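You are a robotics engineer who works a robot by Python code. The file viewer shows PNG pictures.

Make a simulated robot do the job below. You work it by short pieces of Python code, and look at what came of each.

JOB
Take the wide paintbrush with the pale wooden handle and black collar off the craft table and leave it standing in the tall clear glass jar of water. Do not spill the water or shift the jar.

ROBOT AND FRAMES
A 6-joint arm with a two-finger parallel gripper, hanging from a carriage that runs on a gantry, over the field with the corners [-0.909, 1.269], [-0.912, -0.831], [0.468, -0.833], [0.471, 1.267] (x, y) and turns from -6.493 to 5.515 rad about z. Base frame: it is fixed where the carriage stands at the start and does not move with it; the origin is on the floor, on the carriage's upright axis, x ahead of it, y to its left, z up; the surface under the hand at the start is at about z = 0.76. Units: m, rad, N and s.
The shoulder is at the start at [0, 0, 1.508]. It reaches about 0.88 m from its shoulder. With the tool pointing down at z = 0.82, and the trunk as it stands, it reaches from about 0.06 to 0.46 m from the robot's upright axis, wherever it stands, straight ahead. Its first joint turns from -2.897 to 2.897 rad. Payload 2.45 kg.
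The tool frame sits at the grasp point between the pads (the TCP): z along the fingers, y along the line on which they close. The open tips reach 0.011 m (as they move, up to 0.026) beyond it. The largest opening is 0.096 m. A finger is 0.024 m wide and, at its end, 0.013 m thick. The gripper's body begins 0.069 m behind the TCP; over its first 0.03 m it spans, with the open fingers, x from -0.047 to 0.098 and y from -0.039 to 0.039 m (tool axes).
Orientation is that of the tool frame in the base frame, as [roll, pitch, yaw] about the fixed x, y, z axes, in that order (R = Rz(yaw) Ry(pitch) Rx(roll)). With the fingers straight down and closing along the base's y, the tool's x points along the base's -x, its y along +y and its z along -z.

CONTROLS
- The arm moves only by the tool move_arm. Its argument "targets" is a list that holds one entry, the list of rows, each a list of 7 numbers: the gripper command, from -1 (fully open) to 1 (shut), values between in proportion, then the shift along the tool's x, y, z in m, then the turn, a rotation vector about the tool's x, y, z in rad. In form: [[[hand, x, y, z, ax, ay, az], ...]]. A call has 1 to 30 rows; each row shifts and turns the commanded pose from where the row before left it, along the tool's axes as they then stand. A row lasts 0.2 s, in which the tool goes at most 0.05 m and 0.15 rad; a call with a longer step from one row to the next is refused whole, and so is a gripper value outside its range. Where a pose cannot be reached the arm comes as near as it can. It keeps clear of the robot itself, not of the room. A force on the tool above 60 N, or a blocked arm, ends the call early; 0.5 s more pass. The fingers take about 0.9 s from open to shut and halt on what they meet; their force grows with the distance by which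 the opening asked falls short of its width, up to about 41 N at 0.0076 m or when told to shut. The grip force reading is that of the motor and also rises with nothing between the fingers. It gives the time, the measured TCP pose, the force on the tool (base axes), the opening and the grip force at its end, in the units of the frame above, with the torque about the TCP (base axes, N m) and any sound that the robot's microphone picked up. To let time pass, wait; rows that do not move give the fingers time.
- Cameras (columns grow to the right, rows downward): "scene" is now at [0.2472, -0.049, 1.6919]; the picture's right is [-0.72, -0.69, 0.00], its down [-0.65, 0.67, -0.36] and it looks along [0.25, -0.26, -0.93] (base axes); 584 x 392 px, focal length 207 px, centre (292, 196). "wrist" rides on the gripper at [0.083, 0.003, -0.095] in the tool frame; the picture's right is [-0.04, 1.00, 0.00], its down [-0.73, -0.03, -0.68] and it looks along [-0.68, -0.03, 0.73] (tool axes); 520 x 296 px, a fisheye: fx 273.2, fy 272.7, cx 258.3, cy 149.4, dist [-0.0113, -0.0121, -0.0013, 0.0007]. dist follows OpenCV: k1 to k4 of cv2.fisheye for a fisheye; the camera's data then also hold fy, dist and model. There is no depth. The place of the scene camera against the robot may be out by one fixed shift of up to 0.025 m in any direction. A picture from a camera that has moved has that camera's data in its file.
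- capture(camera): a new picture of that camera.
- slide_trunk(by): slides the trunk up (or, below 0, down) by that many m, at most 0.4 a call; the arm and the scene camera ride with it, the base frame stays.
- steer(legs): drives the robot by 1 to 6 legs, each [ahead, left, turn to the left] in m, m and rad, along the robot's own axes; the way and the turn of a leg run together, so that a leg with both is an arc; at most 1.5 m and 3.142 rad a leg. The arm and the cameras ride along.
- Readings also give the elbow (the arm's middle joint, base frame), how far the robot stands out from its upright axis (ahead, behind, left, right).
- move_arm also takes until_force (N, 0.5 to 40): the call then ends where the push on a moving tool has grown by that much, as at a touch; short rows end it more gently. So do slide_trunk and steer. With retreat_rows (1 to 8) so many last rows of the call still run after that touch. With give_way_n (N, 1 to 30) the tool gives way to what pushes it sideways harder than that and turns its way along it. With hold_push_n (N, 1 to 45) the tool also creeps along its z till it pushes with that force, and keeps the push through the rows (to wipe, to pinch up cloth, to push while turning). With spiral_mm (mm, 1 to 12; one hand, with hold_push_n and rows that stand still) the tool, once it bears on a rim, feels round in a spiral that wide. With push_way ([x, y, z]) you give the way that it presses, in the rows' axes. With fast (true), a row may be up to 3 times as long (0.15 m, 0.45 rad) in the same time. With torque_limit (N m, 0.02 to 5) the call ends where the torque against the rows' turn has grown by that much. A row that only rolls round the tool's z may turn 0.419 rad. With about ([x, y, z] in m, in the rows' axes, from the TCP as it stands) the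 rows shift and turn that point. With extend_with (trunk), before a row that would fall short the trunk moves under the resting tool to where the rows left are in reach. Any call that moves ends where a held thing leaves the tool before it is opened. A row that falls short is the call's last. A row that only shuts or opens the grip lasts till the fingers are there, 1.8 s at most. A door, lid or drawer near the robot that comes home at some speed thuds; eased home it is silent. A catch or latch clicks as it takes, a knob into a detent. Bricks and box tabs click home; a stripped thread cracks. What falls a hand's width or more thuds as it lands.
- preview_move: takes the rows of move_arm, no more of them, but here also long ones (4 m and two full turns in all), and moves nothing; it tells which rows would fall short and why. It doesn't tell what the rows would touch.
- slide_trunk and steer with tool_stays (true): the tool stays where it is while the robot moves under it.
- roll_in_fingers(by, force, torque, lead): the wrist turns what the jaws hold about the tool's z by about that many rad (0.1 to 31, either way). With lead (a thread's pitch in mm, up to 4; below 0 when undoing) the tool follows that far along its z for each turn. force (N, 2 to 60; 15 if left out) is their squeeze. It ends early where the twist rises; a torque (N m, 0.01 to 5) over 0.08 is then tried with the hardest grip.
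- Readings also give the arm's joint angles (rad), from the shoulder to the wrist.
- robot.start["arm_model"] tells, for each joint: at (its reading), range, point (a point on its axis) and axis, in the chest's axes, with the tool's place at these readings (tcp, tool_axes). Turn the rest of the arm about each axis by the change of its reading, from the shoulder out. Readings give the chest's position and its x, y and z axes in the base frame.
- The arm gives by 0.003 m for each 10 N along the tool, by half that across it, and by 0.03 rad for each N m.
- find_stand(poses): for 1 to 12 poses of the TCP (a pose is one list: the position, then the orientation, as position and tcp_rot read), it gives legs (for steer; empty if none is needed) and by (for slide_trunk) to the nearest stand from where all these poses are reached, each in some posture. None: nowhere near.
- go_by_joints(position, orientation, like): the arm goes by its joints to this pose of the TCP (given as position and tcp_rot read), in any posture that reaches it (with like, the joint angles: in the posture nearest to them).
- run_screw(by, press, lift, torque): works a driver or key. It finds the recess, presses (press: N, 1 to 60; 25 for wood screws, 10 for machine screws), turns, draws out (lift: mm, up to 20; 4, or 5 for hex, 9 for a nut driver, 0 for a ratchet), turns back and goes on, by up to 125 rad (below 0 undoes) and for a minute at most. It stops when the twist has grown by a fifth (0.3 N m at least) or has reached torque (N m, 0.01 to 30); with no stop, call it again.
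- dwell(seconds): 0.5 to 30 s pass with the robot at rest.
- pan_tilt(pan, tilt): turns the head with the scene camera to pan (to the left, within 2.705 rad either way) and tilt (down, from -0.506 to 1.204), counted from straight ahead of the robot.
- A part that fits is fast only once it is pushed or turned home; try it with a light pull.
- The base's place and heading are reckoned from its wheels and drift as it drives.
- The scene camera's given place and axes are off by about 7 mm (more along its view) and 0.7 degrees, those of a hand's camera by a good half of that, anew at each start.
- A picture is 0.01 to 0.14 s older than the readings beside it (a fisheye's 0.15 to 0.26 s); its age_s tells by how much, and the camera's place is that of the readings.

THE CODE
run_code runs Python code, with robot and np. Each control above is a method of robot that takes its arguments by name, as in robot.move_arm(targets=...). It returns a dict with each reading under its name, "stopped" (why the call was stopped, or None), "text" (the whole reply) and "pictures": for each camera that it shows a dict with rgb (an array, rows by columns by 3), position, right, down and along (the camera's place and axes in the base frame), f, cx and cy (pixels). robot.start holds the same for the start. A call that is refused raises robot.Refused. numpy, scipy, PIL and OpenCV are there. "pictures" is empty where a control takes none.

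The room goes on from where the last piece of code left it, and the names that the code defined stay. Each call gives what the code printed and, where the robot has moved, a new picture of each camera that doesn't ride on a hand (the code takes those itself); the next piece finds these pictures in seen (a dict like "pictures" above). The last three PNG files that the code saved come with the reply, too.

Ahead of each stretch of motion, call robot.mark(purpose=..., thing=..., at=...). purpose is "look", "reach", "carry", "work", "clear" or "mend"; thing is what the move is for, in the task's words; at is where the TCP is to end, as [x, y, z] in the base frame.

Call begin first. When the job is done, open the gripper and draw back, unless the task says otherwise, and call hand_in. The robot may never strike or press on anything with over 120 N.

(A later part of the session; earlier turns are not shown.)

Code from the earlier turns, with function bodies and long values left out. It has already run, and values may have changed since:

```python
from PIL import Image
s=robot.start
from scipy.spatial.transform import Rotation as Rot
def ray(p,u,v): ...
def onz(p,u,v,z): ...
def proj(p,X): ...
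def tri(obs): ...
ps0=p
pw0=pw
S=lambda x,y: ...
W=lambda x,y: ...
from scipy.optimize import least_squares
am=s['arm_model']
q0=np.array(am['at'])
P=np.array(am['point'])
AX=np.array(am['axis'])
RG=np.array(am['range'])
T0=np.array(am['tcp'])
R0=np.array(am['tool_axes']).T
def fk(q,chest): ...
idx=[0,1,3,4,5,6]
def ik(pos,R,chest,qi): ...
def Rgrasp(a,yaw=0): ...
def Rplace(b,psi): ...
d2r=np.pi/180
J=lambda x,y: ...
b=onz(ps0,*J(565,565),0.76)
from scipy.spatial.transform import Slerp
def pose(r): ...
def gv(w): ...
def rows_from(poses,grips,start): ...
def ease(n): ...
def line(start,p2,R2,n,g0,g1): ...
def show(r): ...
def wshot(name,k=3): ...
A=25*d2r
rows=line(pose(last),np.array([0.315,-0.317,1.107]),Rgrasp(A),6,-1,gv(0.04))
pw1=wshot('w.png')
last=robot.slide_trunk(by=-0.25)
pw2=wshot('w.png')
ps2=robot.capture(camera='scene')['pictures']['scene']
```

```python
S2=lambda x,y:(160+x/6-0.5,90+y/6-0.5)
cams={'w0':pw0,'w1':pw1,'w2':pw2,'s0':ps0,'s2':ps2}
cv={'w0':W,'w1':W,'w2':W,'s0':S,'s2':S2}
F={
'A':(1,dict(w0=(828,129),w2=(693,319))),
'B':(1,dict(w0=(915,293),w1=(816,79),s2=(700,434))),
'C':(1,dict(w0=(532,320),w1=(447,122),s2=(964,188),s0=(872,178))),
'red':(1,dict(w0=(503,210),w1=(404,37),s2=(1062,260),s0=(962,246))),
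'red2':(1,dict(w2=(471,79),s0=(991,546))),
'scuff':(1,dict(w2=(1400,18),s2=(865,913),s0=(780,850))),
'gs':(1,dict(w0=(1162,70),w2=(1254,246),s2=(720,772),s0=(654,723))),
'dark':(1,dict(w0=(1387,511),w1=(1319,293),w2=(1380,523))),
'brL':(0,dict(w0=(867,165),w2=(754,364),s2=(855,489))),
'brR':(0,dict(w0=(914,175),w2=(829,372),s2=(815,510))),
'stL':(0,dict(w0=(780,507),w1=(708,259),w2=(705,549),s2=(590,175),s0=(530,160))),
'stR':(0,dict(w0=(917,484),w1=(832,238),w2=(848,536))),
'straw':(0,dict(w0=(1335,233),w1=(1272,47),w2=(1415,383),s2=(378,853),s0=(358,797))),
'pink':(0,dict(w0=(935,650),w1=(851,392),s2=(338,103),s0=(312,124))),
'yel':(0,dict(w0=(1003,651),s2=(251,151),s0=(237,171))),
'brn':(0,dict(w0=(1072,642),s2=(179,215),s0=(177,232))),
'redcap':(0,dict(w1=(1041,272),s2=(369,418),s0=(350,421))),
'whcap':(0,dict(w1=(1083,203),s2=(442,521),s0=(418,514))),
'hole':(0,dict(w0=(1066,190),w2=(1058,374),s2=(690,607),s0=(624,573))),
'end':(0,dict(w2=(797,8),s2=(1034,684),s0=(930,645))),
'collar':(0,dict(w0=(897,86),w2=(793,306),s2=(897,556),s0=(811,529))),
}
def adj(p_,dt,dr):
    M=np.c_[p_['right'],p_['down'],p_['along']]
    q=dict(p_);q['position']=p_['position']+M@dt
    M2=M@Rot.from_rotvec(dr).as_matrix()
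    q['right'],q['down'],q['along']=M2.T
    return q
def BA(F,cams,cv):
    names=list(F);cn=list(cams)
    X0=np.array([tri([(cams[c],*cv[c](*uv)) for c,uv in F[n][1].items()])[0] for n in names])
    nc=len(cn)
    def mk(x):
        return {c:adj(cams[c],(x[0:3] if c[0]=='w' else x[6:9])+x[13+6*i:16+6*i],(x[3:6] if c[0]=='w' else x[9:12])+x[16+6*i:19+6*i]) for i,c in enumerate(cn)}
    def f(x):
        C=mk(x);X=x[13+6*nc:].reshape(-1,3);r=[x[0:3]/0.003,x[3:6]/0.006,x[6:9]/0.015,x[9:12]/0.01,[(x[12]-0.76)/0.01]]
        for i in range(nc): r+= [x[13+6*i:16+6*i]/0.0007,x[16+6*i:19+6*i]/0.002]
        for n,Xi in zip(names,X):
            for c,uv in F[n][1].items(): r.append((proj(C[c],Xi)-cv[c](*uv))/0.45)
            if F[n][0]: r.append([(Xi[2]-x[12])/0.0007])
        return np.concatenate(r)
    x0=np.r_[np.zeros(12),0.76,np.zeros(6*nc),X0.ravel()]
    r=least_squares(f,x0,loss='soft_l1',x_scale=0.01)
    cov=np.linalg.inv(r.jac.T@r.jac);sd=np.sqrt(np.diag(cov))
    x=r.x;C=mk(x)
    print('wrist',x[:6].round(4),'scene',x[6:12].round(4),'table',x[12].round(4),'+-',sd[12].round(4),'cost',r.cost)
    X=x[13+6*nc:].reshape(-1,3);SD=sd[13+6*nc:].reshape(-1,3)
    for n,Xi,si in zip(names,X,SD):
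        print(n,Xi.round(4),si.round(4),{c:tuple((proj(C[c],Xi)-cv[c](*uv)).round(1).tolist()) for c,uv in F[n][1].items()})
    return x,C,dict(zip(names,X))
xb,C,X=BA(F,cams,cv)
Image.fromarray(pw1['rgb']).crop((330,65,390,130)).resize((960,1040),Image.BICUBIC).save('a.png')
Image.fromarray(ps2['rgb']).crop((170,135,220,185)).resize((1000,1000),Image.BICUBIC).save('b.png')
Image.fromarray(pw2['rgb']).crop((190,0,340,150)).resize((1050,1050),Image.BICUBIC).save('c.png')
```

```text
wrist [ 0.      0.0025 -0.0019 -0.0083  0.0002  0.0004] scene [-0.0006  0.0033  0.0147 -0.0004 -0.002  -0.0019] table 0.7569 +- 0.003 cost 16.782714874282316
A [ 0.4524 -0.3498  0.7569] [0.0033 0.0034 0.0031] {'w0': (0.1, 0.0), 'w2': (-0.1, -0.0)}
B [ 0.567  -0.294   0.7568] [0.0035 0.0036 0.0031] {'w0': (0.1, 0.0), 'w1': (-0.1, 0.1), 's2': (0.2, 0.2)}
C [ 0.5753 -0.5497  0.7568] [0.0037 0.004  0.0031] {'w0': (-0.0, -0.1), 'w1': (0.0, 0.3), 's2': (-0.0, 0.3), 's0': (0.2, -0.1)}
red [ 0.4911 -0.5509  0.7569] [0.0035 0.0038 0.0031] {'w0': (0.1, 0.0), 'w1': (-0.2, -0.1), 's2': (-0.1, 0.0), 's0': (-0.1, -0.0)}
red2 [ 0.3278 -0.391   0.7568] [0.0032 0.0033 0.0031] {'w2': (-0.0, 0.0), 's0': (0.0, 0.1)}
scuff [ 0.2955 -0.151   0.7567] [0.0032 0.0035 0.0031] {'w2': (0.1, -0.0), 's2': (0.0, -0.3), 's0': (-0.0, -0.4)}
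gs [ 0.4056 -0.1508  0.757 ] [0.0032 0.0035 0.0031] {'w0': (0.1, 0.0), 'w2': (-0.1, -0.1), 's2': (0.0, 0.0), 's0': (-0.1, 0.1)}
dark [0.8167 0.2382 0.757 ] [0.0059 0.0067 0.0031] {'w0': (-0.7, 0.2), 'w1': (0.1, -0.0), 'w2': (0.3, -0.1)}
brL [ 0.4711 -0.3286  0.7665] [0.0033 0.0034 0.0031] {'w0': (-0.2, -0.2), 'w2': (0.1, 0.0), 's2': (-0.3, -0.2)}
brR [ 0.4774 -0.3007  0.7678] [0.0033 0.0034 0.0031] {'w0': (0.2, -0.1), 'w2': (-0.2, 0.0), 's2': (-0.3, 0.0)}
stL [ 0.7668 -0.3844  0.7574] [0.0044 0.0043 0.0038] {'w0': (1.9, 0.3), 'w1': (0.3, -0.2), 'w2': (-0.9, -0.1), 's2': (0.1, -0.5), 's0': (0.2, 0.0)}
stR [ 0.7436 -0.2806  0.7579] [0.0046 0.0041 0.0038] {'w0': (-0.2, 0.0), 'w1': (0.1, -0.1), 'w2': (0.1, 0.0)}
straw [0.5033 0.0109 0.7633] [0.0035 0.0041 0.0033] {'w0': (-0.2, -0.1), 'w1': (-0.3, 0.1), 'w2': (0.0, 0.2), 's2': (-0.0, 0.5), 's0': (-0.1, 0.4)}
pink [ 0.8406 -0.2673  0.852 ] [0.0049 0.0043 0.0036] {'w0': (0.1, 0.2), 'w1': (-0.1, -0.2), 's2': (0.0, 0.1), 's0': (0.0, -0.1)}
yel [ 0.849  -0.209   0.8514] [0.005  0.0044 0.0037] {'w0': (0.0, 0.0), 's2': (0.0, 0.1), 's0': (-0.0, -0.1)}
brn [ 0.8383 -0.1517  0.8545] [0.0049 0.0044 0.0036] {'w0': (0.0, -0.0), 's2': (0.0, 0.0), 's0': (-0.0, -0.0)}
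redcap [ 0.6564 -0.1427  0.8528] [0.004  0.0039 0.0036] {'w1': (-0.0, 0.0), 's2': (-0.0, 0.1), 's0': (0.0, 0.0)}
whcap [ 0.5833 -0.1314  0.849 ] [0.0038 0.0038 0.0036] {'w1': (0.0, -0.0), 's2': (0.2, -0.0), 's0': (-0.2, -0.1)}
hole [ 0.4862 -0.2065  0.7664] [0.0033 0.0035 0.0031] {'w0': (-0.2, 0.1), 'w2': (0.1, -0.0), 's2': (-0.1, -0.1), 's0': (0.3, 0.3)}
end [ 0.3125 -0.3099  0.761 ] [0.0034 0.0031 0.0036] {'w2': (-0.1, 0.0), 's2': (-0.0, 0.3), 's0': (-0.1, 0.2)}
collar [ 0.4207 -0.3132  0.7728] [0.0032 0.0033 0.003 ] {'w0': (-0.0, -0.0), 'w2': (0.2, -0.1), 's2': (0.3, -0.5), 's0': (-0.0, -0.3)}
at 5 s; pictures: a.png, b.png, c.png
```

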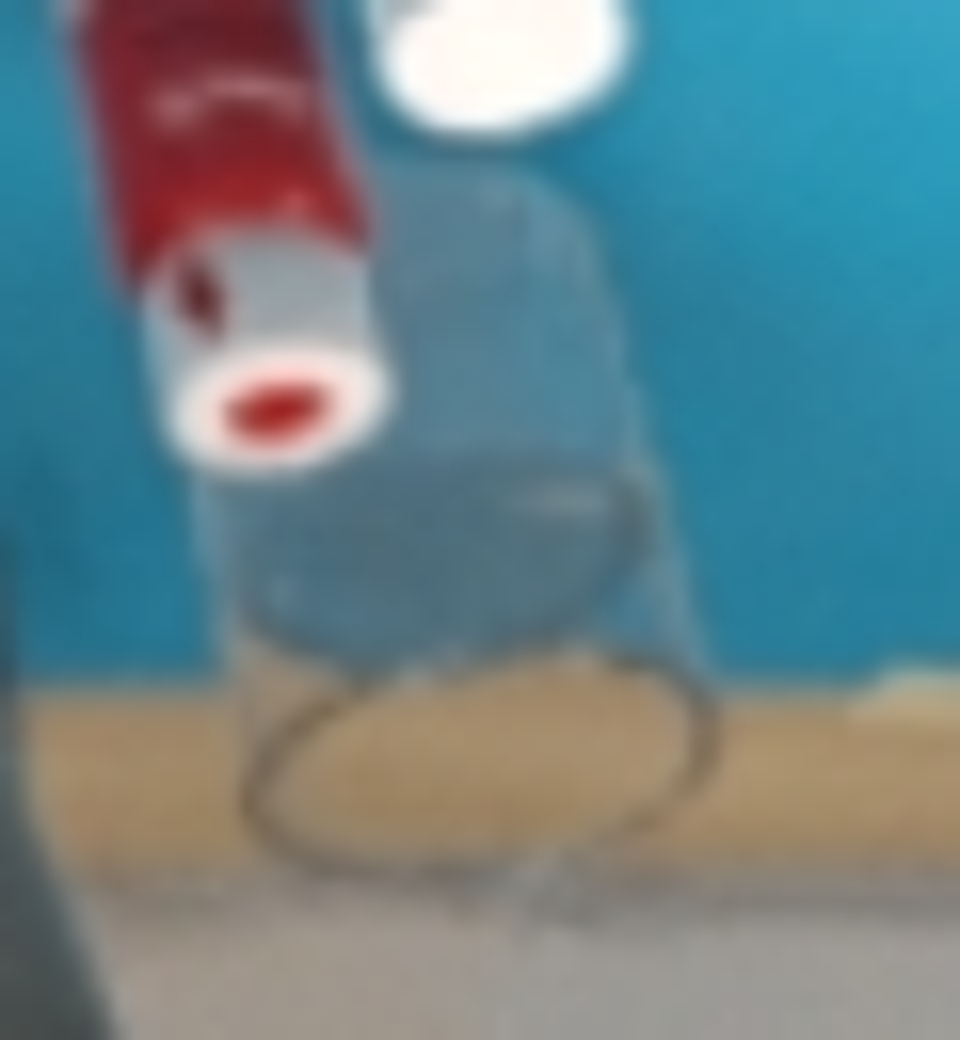

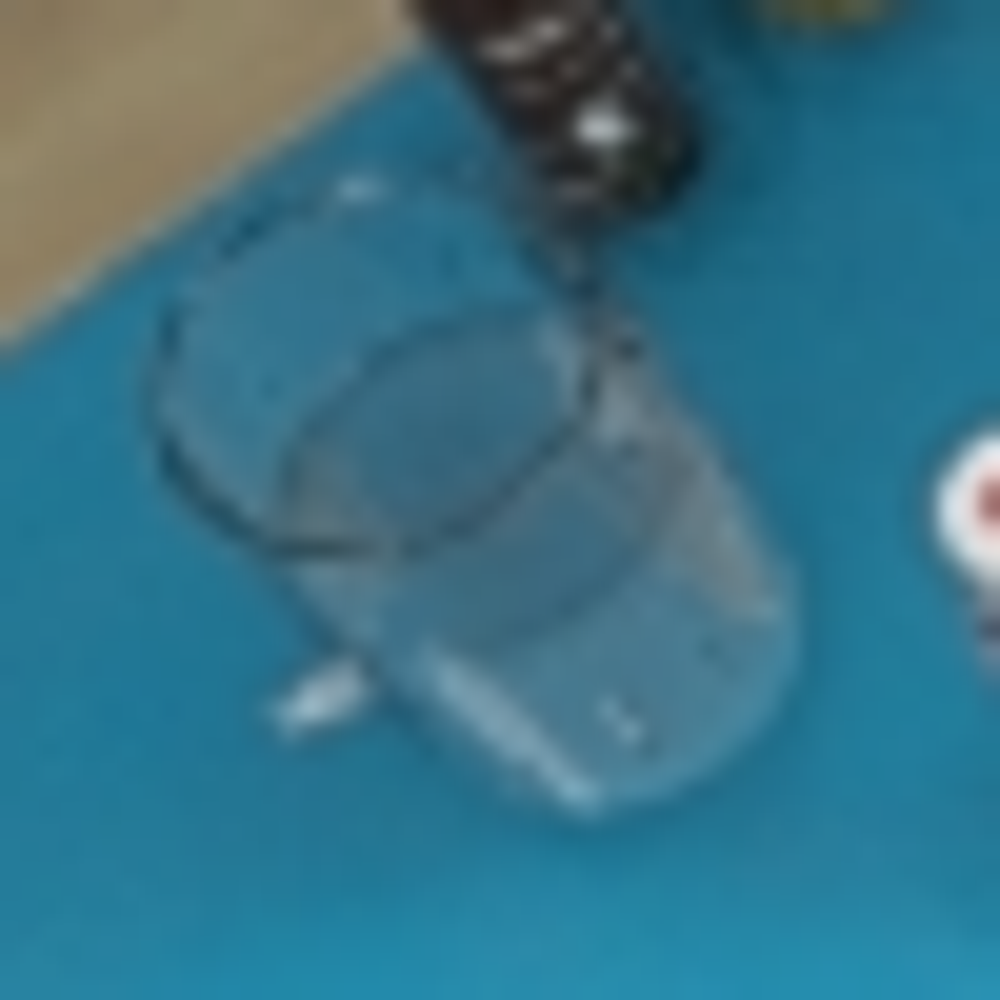

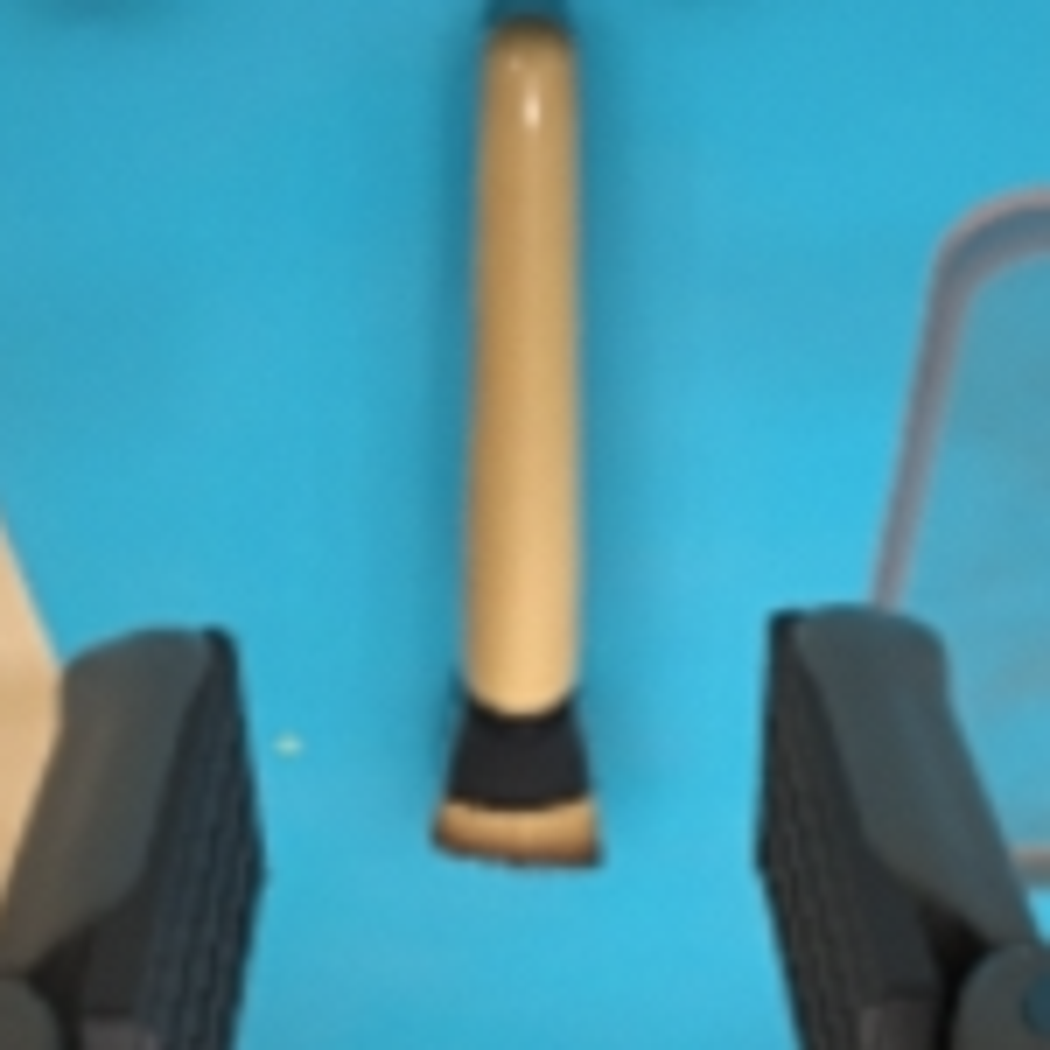

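```python
rim={'w1':[(330+x/16-.5,65+y/16-.5) for x,y in[(250,800),(300,735),(380,685),(600,655),(680,680),(712,735),(685,790),(450,875),(350,870),(280,840)]],
's2':[(170+x/20-.5,135+y/20-.5) for x,y in[(155,390),(175,320),(240,235),(355,188),(165,460),(230,530),(320,550),(440,530),(540,460),(590,385),(585,295)]],
's0':[J(x,y) for x,y in[(185,380),(210,290),(265,238),(550,255),(590,320),(210,490),(270,540),(440,535),(530,485)]]}
def fitrim(rim,C,x0=(0.75,-0.087,0.86,0.035)):
    th=np.linspace(0,2*np.pi,720)
    def f(x):
        r=[]
        for c,pts in rim.items():
            cur=np.array([proj(C[c],[x[0]+x[3]*np.cos(t),x[1]+x[3]*np.sin(t),x[2]]) for t in th])
            for pt in pts: r.append(np.min(np.linalg.norm(cur-pt,axis=1)))
        return np.array(r)
    r=least_squares(f,x0,diff_step=1e-4,x_scale=0.01);return r.x,np.sqrt(np.mean(r.fun**2))
jar,e=fitrim(rim,C);print('rim',jar.round(4),e)
wat={'w1':[(330+x/16-.5,65+y/16-.5) for x,y in[(245,600),(300,650),(370,670),(520,635),(610,580),(640,520),(560,460),(400,470)]],
's2':[(170+x/20-.5,135+y/20-.5) for x,y in[(285,480),(340,390),(440,320),(660,510),(590,595),(470,655)]]}
print('water',fitrim(wat,C,(0.75,-0.087,0.82,0.03)))
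# fingertips in tool frame
for c,r_,uvs,w_ in(('w2',last,[(190+232/7-.5,630/7-.5),(190+772/7-.5,612/7-.5)],0.0395),('w0',s,[W(495,328),W(1080,310)],0.0957)):
  for cam in(C[c],cams[c]):
    p_,R_=pose(r_);o=R_.T@(cam['position']-p_);d=[R_.T@ray(cam,*uv) for uv in uvs]
    # plane x=0.012
    print(c,o.round(4),[(o+di*(0.012-o[0])/di[0]).round(4) for di in d], [(o+di*(0.009-o[0])/di[0]).round(4) for di in d])
# handle widths
for y,(l,r) in {60:(484,577),200:(477,580),400:(470,581),650:(466,579)}.items():
    a=onz(C['w2'],190+l/7-.5,y/7-.5,0.763);b=onz(C['w2'],190+r/7-.5,y/7-.5,0.763);print(((a+b)/2).round(4),np.linalg.norm(a-b).round(4))
```

```text
rim [ 0.7525 -0.0842  0.8528  0.0354] 0.19941429083829842
water (array([ 0.75248198, -0.08409077,  0.81586751,  0.03201325]), np.float64(0.32427087089813744))
w2 [ 0.0825  0.0035 -0.0979] [array([ 0.012 , -0.0173,  0.0226]), array([0.012 , 0.0221, 0.0227])] [array([ 0.009 , -0.0182,  0.0278]), array([0.009 , 0.0229, 0.0279])]
w2 [ 0.0827  0.0036 -0.0945] [array([ 0.012 , -0.0175,  0.0283]), array([0.012 , 0.0225, 0.0285])] [array([ 0.009 , -0.0184,  0.0336]), array([0.009 , 0.0233, 0.0337])]
w0 [ 0.0811  0.0038 -0.0979] [array([ 0.012 , -0.0437,  0.0062]), array([0.012 , 0.0492, 0.0057])] [array([ 0.009 , -0.0457,  0.0107]), array([0.009 , 0.0511, 0.0102])]
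w0 [ 0.0819  0.0034 -0.0947] [array([ 0.012 , -0.0454,  0.0129]), array([0.012 , 0.05  , 0.0126])] [array([ 0.009 , -0.0475,  0.0175]), array([0.009 , 0.052 , 0.0172])]
[ 0.3162 -0.3099  0.763 ] 0.0088
[ 0.3351 -0.3104  0.763 ] 0.0105
[ 0.3671 -0.3113  0.763 ] 0.0128
[ 0.4197 -0.3127  0.763 ] 0.0156
at 5 s; pictures: none, as the robot has not moved
```

```python
A=20*d2r;YAW=-1.5*d2r
Rg=Rgrasp(A,YAW)
rows=line(pose(last),np.array([0.338,-0.313,0.796]),Rg,5,gv(0.04),gv(0.032))
print(robot.preview_move(targets=[rows])['text'])
robot.mark(purpose='reach',thing='wide paintbrush',at=[0.338,-0.313,0.785])
last=robot.move_arm(targets=[rows]);show(last)
r3=last
pw3=wshot('w.png')
```

```text
every row is in reach
{'stopped': None, 'time_s': 7.1, 'position': [0.3391, -0.3137, 0.7956], 'tcp_rot': [-3.142, 0.352, 3.119], 'ft_force': [0.0, 0.1, 0.0], 'opening': 0.0321, 'grip_force': 0.0, 'joint angles': [0.869, 0.218, 0.0, 1.74, 0.262, -1.714, -0.777], 'chest position': [-0.0007, -0.0011, 1.2611]}
at 7 s; pictures: scene, w.png
```

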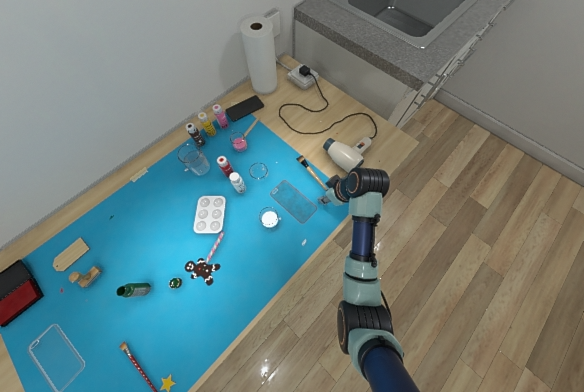

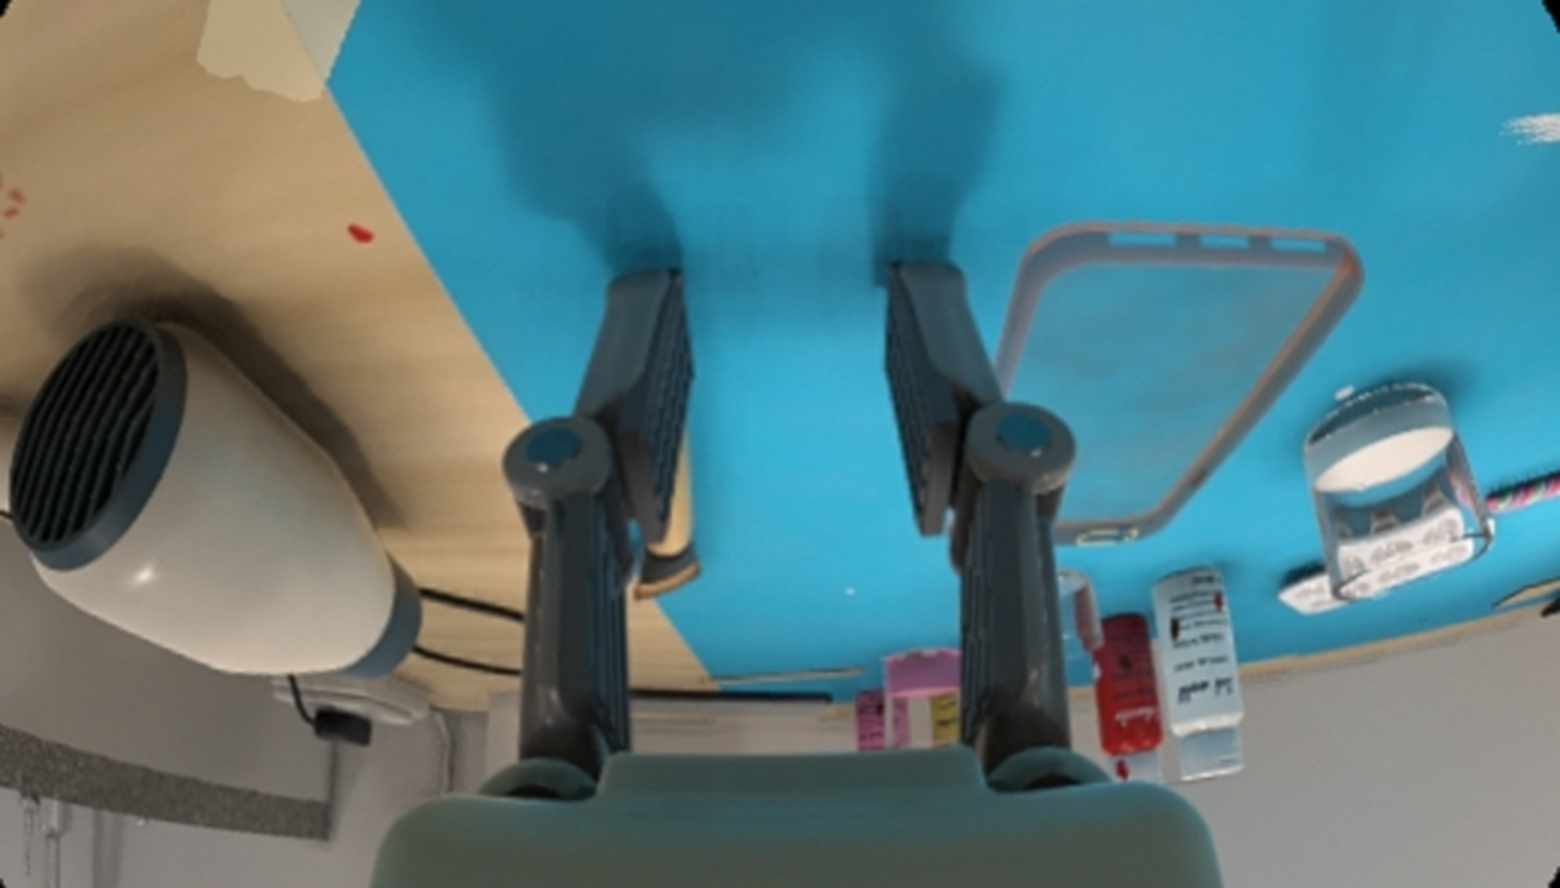

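```python
print(last['text'])
ps3=robot.capture(camera='scene')['pictures']['scene']
a=Image.fromarray(ps2['rgb']).crop((280,135,360,215)).resize((800,800),Image.BICUBIC)
b=Image.fromarray(ps3['rgb']).crop((280,135,360,215)).resize((800,800),Image.BICUBIC)
o=Image.new('RGB',(1600,800));o.paste(a,(0,0));o.paste(b,(800,0));o.save('a.png')
pw3b=robot.capture(camera='wrist')['pictures']['wrist']
Image.fromarray(pw3b['rgb']).crop((160,70,310,220)).resize((1050,1050),Image.BICUBIC).save('c.png')
d=np.abs(ps3['rgb'].astype(int)-ps2['rgb'].astype(int)).sum(2)
Image.fromarray(np.clip(d*2,0,255).astype('uint8')).resize((1168,784)).save('b.png')
```

```text
time_s: 7.1
position: [0.3391, -0.3137, 0.7956]
tcp_rot: [-3.142, 0.352, 3.119]
ft_force: [0.0, 0.1, 0.0]
ft_torque: [-0.01, 0.02, -0.04]
opening: 0.0321
grip_force: 0.0
joint angles: [0.869, 0.218, 0.0, 1.74, 0.262, -1.714, -0.777]
elbow: [0.0692, -0.0855, 0.9244]
joints allow a turn about the tool's z of: [3.665, -2.094]
trunk travel left (down, up): [-0.212, 0.39]
robot x, y, heading: [0.0018, -0.0017, 0.001]
stands out: [0.36, 0.097, 0.097, 0.365]
chest position: [-0.0007, -0.0011, 1.2611]
chest axes: [[1.0, 0.0, 0.0], [0.0, 1.0, 0.0], [0.0, 0.0, 1.0]]
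head pan, tilt: [-0.805, 1.201]
at 7 s; pictures: a.png, c.png, b.png
```

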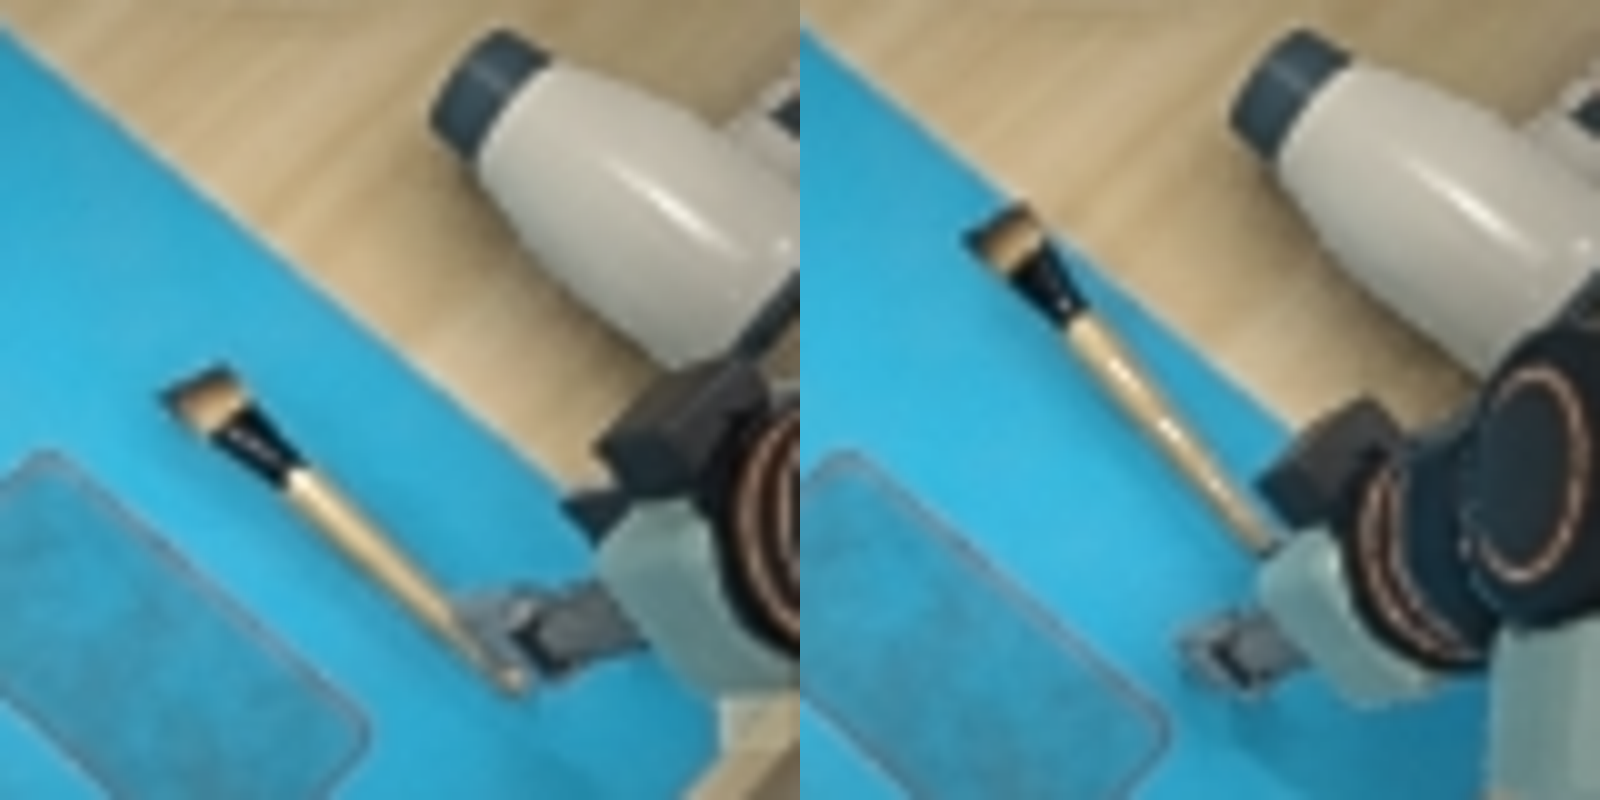

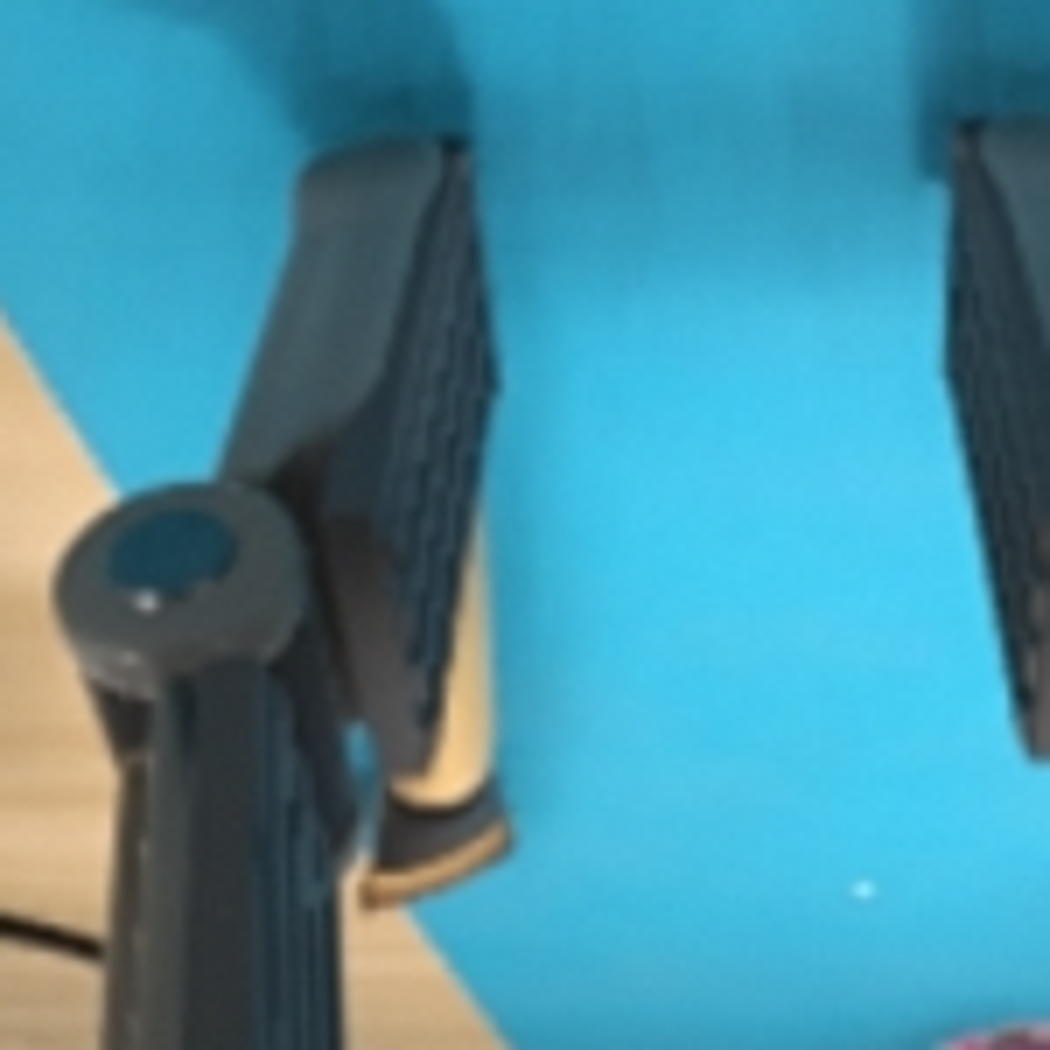

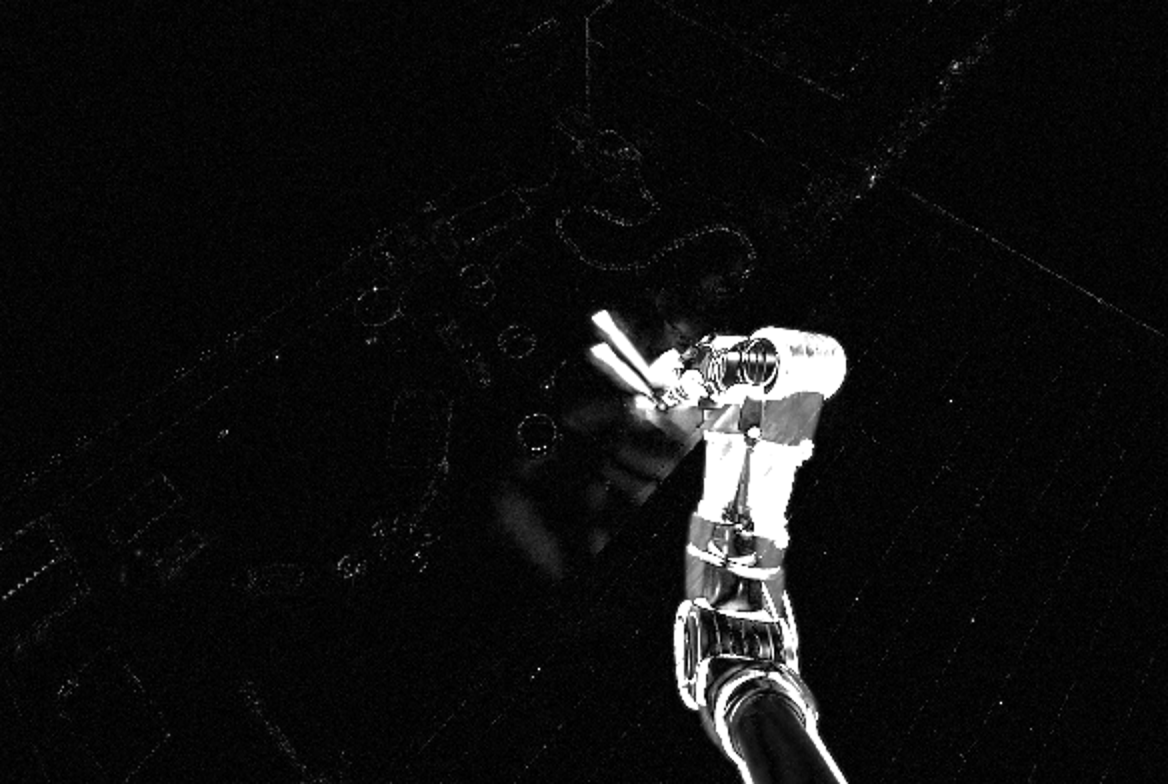

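```python
cams['w3']=pw3b;cv['w3']=W
for n,uv in dict(red2=(360,233),B=(850,591),gs=(1345,392),hole=(1108,537),stL=(703,681),stR=(863,671)).items(): F[n][1]['w3']=uv
S3=lambda x,y:(280+(x-800)/10-.5,135+y/10-.5)
cams['s3']=ps3;cv['s3']=S2
for n in F:
    if 's2' in F[n][1] and n not in('brL','brR','end','collar'): F[n][1]['s3']=F[n][1]['s2']
toS2=lambda x,y:((280+(x-800)/10-160)*6,(135+y/10-90)*6)
toW=lambda x,y:((160+x/7)*3,(70+y/7)*3)
F['nL']=(0,dict(w3=toW(362,905),s3=toS2(1025,203)))
F['nR']=(0,dict(w3=toW(513,843),s3=toS2(960,240)))
F['ncol']=(0,dict(w3=toW(440,808),s3=toS2(1076,318)))
xb,C,X=BA(F,cams,cv)
for uv,z in(((1078,320),0.766),((1125,378),0.765),((1175,437),0.764),((1225,497),0.763),((1262,541),0.762)):
    print(onz(C['s3'],*S3(*uv),z).round(4))
print('old')
for uv,z in(((1097,478),0.766),((1150,527),0.765),((1230,610),0.763),((1318,686),0.761)):
    print(onz(C['s2'],*S3(*uv),z).round(4))
```

```text
wrist [ 0.0001  0.0021 -0.0008 -0.0079  0.001   0.0013] scene [ 0.0001  0.0039  0.0179  0.     -0.0023 -0.0013] table 0.7578 +- 0.0028 cost 22.997414889688425
A [ 0.4518 -0.3491  0.7578] [0.0029 0.0033 0.0028] {'w0': (0.2, 0.0), 'w2': (-0.1, -0.0)}
B [ 0.5661 -0.2937  0.7575] [0.003  0.0035 0.0029] {'w0': (0.1, 0.1), 'w1': (-0.0, 0.1), 's2': (0.2, 0.2), 'w3': (-0.0, 0.2), 's3': (0.1, 0.1)}
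C [ 0.574  -0.5482  0.7578] [0.0033 0.0038 0.0029] {'w0': (-0.1, -0.0), 'w1': (0.0, 0.3), 's2': (-0.0, 0.3), 's0': (0.1, -0.1), 's3': (-0.0, 0.2)}
red [ 0.4901 -0.5493  0.7579] [0.0031 0.0036 0.0029] {'w0': (0.1, -0.0), 'w1': (-0.2, -0.1), 's2': (-0.1, -0.0), 's0': (-0.1, -0.0), 's3': (-0.1, -0.0)}
red2 [ 0.3283 -0.3901  0.758 ] [0.0028 0.0032 0.0029] {'w2': (-0.0, 0.4), 's0': (-0.1, 0.0), 'w3': (-0.0, -0.3)}
scuff [ 0.2959 -0.1514  0.7576] [0.0028 0.0033 0.0029] {'w2': (0.2, -0.1), 's2': (-0.0, -0.3), 's0': (-0.1, -0.4), 's3': (-0.0, -0.3)}
gs [ 0.4052 -0.1511  0.758 ] [0.0028 0.0033 0.0028] {'w0': (0.1, -0.0), 'w2': (0.1, -0.2), 's2': (-0.0, 0.1), 's0': (-0.1, 0.2), 'w3': (-0.3, 0.1), 's3': (-0.0, 0.1)}
dark [0.815  0.2364 0.758 ] [0.0052 0.0061 0.0029] {'w0': (-0.7, 0.2), 'w1': (0.1, -0.0), 'w2': (0.2, -0.2)}
brL [ 0.4705 -0.3281  0.7675] [0.003  0.0033 0.0029] {'w0': (-0.1, -0.2), 'w2': (0.1, 0.0), 's2': (-0.3, -0.2)}
brR [ 0.4767 -0.3003  0.7687] [0.0029 0.0033 0.0029] {'w0': (0.2, -0.1), 'w2': (-0.2, 0.0), 's2': (-0.3, 0.0)}
stL [ 0.7648 -0.3845  0.758 ] [0.0037 0.0041 0.0032] {'w0': (1.7, 0.3), 'w1': (0.1, -0.2), 'w2': (-1.4, -0.2), 's2': (0.2, -0.5), 's0': (0.3, 0.0), 'w3': (0.7, -0.0), 's3': (0.2, -0.5)}
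stR [ 0.7417 -0.2806  0.7586] [0.0038 0.004  0.0032] {'w0': (-0.2, 0.0), 'w1': (0.1, -0.1), 'w2': (-0.1, -0.0), 'w3': (0.3, 0.0)}
straw [0.5025 0.0094 0.7647] [0.0031 0.0039 0.0031] {'w0': (-0.3, -0.1), 'w1': (-0.4, 0.1), 'w2': (-0.0, 0.3), 's2': (-0.0, 0.5), 's0': (-0.0, 0.3), 's3': (-0.0, 0.5)}
pink [ 0.8381 -0.2673  0.8525] [0.0042 0.0042 0.0033] {'w0': (0.1, 0.2), 'w1': (-0.1, -0.2), 's2': (0.0, 0.1), 's0': (0.1, -0.0), 's3': (-0.0, 0.0)}
yel [ 0.8464 -0.2094  0.852 ] [0.0044 0.0043 0.0034] {'w0': (-0.0, 0.1), 's2': (0.0, 0.1), 's0': (0.0, -0.1), 's3': (-0.0, 0.1)}
brn [ 0.8358 -0.1523  0.8551] [0.0043 0.0043 0.0034] {'w0': (0.0, -0.0), 's2': (0.0, 0.0), 's0': (0.0, 0.0), 's3': (-0.0, -0.0)}
redcap [ 0.6547 -0.1435  0.8535] [0.0035 0.0038 0.0034] {'w1': (-0.0, 0.0), 's2': (-0.0, 0.0), 's0': (0.1, 0.0), 's3': (-0.0, 0.0)}
whcap [ 0.5822 -0.132   0.8495] [0.0033 0.0037 0.0033] {'w1': (0.1, -0.1), 's2': (0.1, -0.0), 's0': (-0.2, -0.1), 's3': (0.1, -0.1)}
hole [ 0.4852 -0.2065  0.7676] [0.0029 0.0034 0.0028] {'w0': (-0.0, 0.0), 'w2': (0.3, 0.0), 's2': (-0.1, -0.0), 's0': (0.3, 0.3), 'w3': (-0.3, -0.0), 's3': (-0.1, -0.1)}
end [ 0.3127 -0.3095  0.7621] [0.003  0.0031 0.0034] {'w2': (-0.0, 0.0), 's2': (0.0, 0.2), 's0': (-0.2, 0.1)}
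collar [ 0.4202 -0.3128  0.7737] [0.0029 0.0032 0.0028] {'w0': (0.0, -0.0), 'w2': (0.1, -0.1), 's2': (0.3, -0.5), 's0': (-0.1, -0.3)}
nL [ 0.5122 -0.374   0.7739] [0.0035 0.0034 0.0029] {'w3': (-0.0, 0.0), 's3': (-0.0, 0.0)}
nR [ 0.5242 -0.352   0.7601] [0.0036 0.0034 0.003 ] {'w3': (-0.0, 0.0), 's3': (-0.1, 0.1)}
ncol [ 0.4666 -0.3529  0.774 ] [0.0036 0.0033 0.0029] {'w3': (0.1, -0.0), 's3': (0.2, -0.2)}
[ 0.468  -0.3555  0.766 ]
[ 0.4403 -0.3502  0.765 ]
[ 0.4121 -0.3456  0.764 ]
[ 0.3842 -0.3407  0.763 ]
[ 0.3641 -0.3374  0.762 ]
old
[ 0.4208 -0.3138  0.766 ]
[ 0.3951 -0.3131  0.765 ]
[ 0.3551 -0.3098  0.763 ]
[ 0.3157 -0.3104  0.761 ]
at 7 s; pictures: none, as the robot has not moved
```

```python
def totool(cam,r_):
    p_,R_=pose(r_);q=dict(cam);q['position']=R_.T@(cam['position']-p_)
    for k in('right','down','along'): q[k]=R_.T@cam[k]
    return q
r2={'position':[0.3151,-0.3169,0.8569],'tcp_rot':[3.138,0.433,3.138]}
t0,t2,t3=totool(C['s0'],s),totool(C['s2'],r2),totool(C['s3'],r3)
print('block',tri([(t0,*S(975,105)),(t2,*S3(1397,445)),(t3,*S3(1257,487))]))
print('block2',tri([(t2,*S3(1520,358)),(t3,*S3(1365,400))]))
for uv in((1290,190),(1350,265),(1420,325),(1480,370)): print('dryer edge',onz(C['s3'],*S3(*uv),0.795).round(3))
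for uv in((395,545),(330,455),(200,345)): print('dryer edge w',onz(C['w3'],*W(*uv),0.785).round(3))
p_,R_=pose(r3);cam=C['w3'];o=R_.T@(cam['position']-p_)
for uv in(toW(468,138),toW(952,122),toW(498,385),toW(945,372)):
    d=R_.T@ray(cam,*W(*uv));print([(o+d*(x-o[0])/d[0]).round(4) for x in(0.012,-0.012)])
jar,e=fitrim(rim,C);print('rim',jar.round(4),e)
```

```text
block (array([-0.04813194,  0.02075798, -0.09136223]), [array([-1.2,  1.1]), array([1. , 0.2]), array([ 0.5, -0.9])])
block2 (array([-0.04443718, -0.0173821 , -0.09498626]), [array([-0.,  0.]), array([ 0. , -0.1])])
dryer edge [ 0.44  -0.433  0.795]
dryer edge [ 0.405 -0.424  0.795]
dryer edge [ 0.372 -0.423  0.795]
dryer edge [ 0.346 -0.423  0.795]
dryer edge w [ 0.424 -0.425  0.785]
dryer edge w [ 0.368 -0.412  0.785]
dryer edge w [ 0.322 -0.416  0.785]
[array([ 0.012 , -0.0141,  0.0239]), array([-0.012 , -0.0206,  0.0651])]
[array([0.012 , 0.0211, 0.0239]), array([-0.012 ,  0.0266,  0.0651])]
[array([ 0.012 , -0.0095, -0.0059]), array([-0.012 , -0.0144,  0.0252])]
[array([ 0.012 ,  0.0174, -0.0059]), array([-0.012 ,  0.0216,  0.0251])]
rim [ 0.7505 -0.0851  0.8534  0.0352] 0.20765339335888391
at 7 s; pictures: none, as the robot has not moved
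```

```python
YAW=-10*d2r;Rg=Rgrasp(A,YAW)
p1,R1=pose(last);p2=np.array([0.385,-0.3438,0.797])
c1=p1+[0.0,-0.012,0.016];c2=p2+[-0.02,0.003,0.014]
def bez(pts,t):
    pts=[np.array(x,float) for x in pts]
    while len(pts)>1: pts=[a+(b-a)*t for a,b in zip(pts,pts[1:])]
    return pts[0]
sl=Slerp([0,1],Rot.from_matrix([R1,Rg]))
ps=[(bez([p1,c1,c2,p2],t),sl(min(t,1)).as_matrix()) for t in ease(6)]
rows=rows_from(ps,[gv(0.032)]*6,(p1,R1))
print(robot.preview_move(targets=[rows])['text'])
robot.mark(purpose='mend',thing='wide paintbrush',at=[0.385,-0.344,0.785])
last=robot.move_arm(targets=[rows]);show(last)
r4=last
pw4=wshot('w.png')
```

```text
every row is in reach
{'stopped': None, 'time_s': 8.6, 'position': [0.3851, -0.345, 0.7985], 'tcp_rot': [3.14, 0.349, 2.962], 'ft_force': [-0.4, 0.1, -0.3], 'opening': 0.0321, 'grip_force': 0.0, 'joint angles': [0.817, 0.349, 0.0, 1.56, 0.208, -1.625, -0.597], 'chest position': [-0.0005, -0.0013, 1.2611]}
at 9 s; pictures: scene, w.png
```

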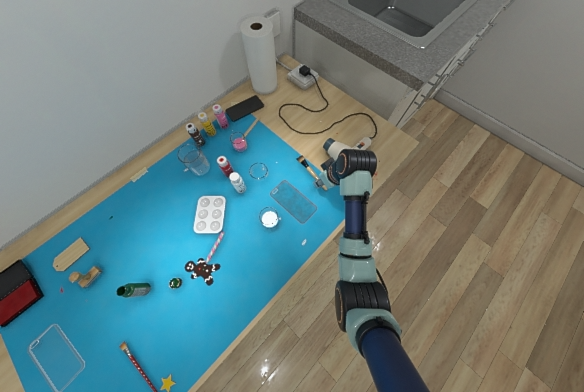

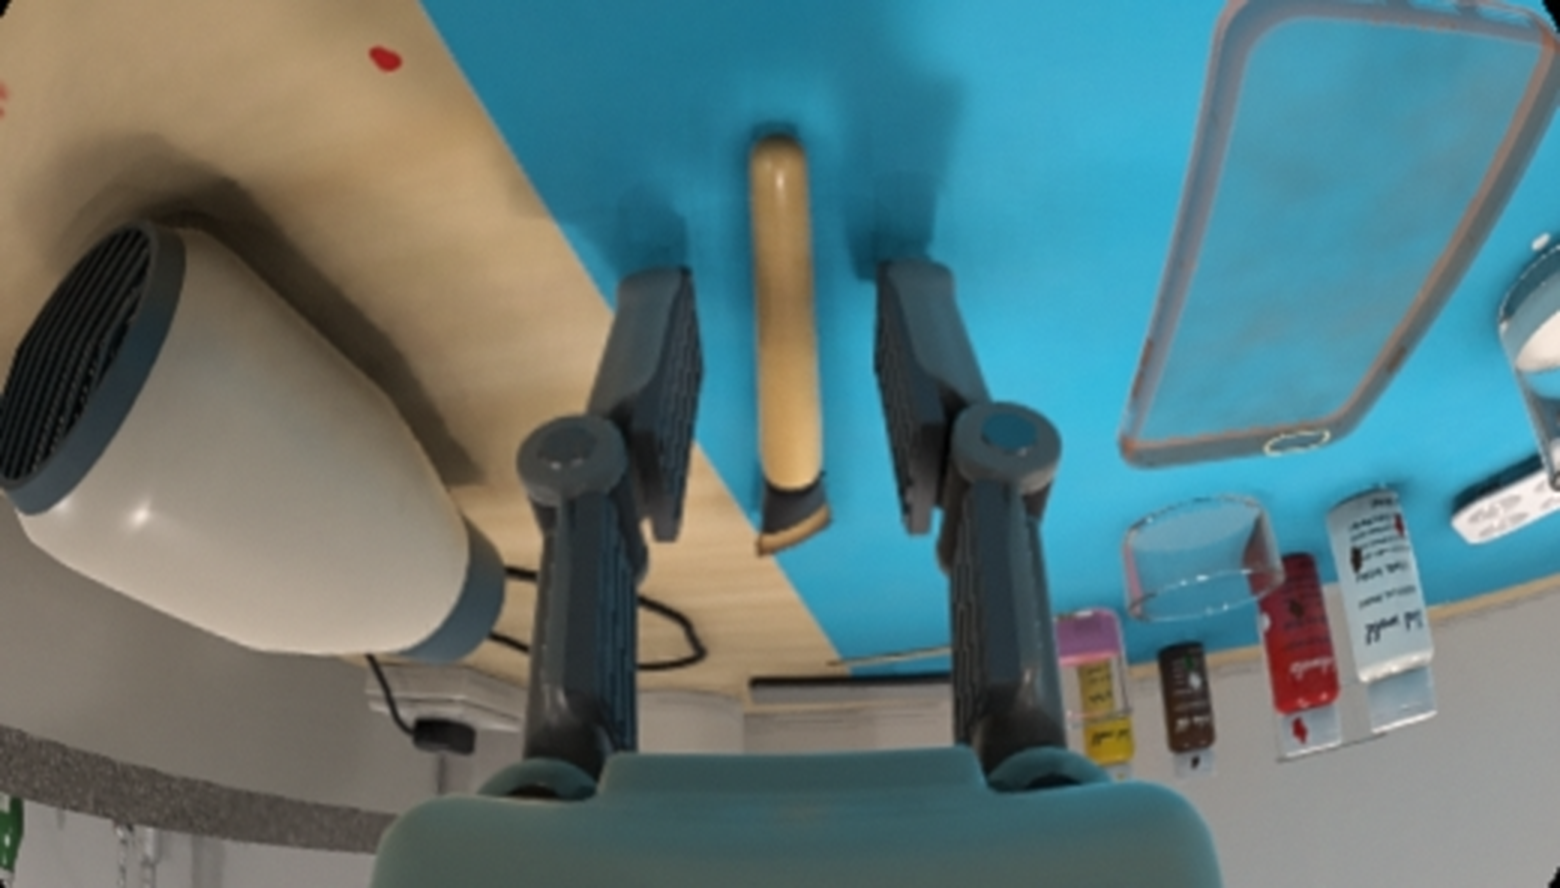

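```python
p1,R1=pose(last)
dz=np.cumsum([0.004,0.004,0.002,0.0015,0.0012,0.0012,0.0012,0.001])
ps=[(p1+[0,0,-d],R1) for d in dz]
rows=rows_from(ps,[gv(0.032)]*len(ps),(p1,R1))
robot.mark(purpose='reach',thing='wide paintbrush',at=[0.385,-0.345,0.785])
last=robot.move_arm(targets=[rows],until_force=2.5);print(last['text'])
pw5=wshot('w.png')
```

```text
time_s: 10.0
position: [0.3837, -0.343, 0.7872]
tcp_rot: [3.14, 0.348, 2.963]
ft_force: [0.8, 0.0, 1.1]
ft_torque: [0.02, 0.03, -0.02]
opening: 0.0321
grip_force: 0.2
joint angles: [0.817, 0.339, 0.0, 1.546, 0.206, -1.6, -0.602]
elbow: [0.1047, -0.1138, 0.9382]
joints allow a turn about the tool's z of: [3.491, -2.269]
trunk travel left (down, up): [-0.214, 0.388]
robot x, y, heading: [0.0018, -0.0017, 0.001]
stands out: [0.409, 0.097, 0.097, 0.387]
chest position: [-0.0007, -0.0011, 1.2611]
chest axes: [[1.0, 0.0, 0.0], [0.0, 1.0, 0.0], [0.0, 0.0, 1.0]]
head pan, tilt: [-0.805, 1.201]
stopped in row 4: the force on the tool changed by as much as was asked; the commanded pose now lies on the row's line, as far along as the tool got
at 10 s; pictures: scene, w.png
```

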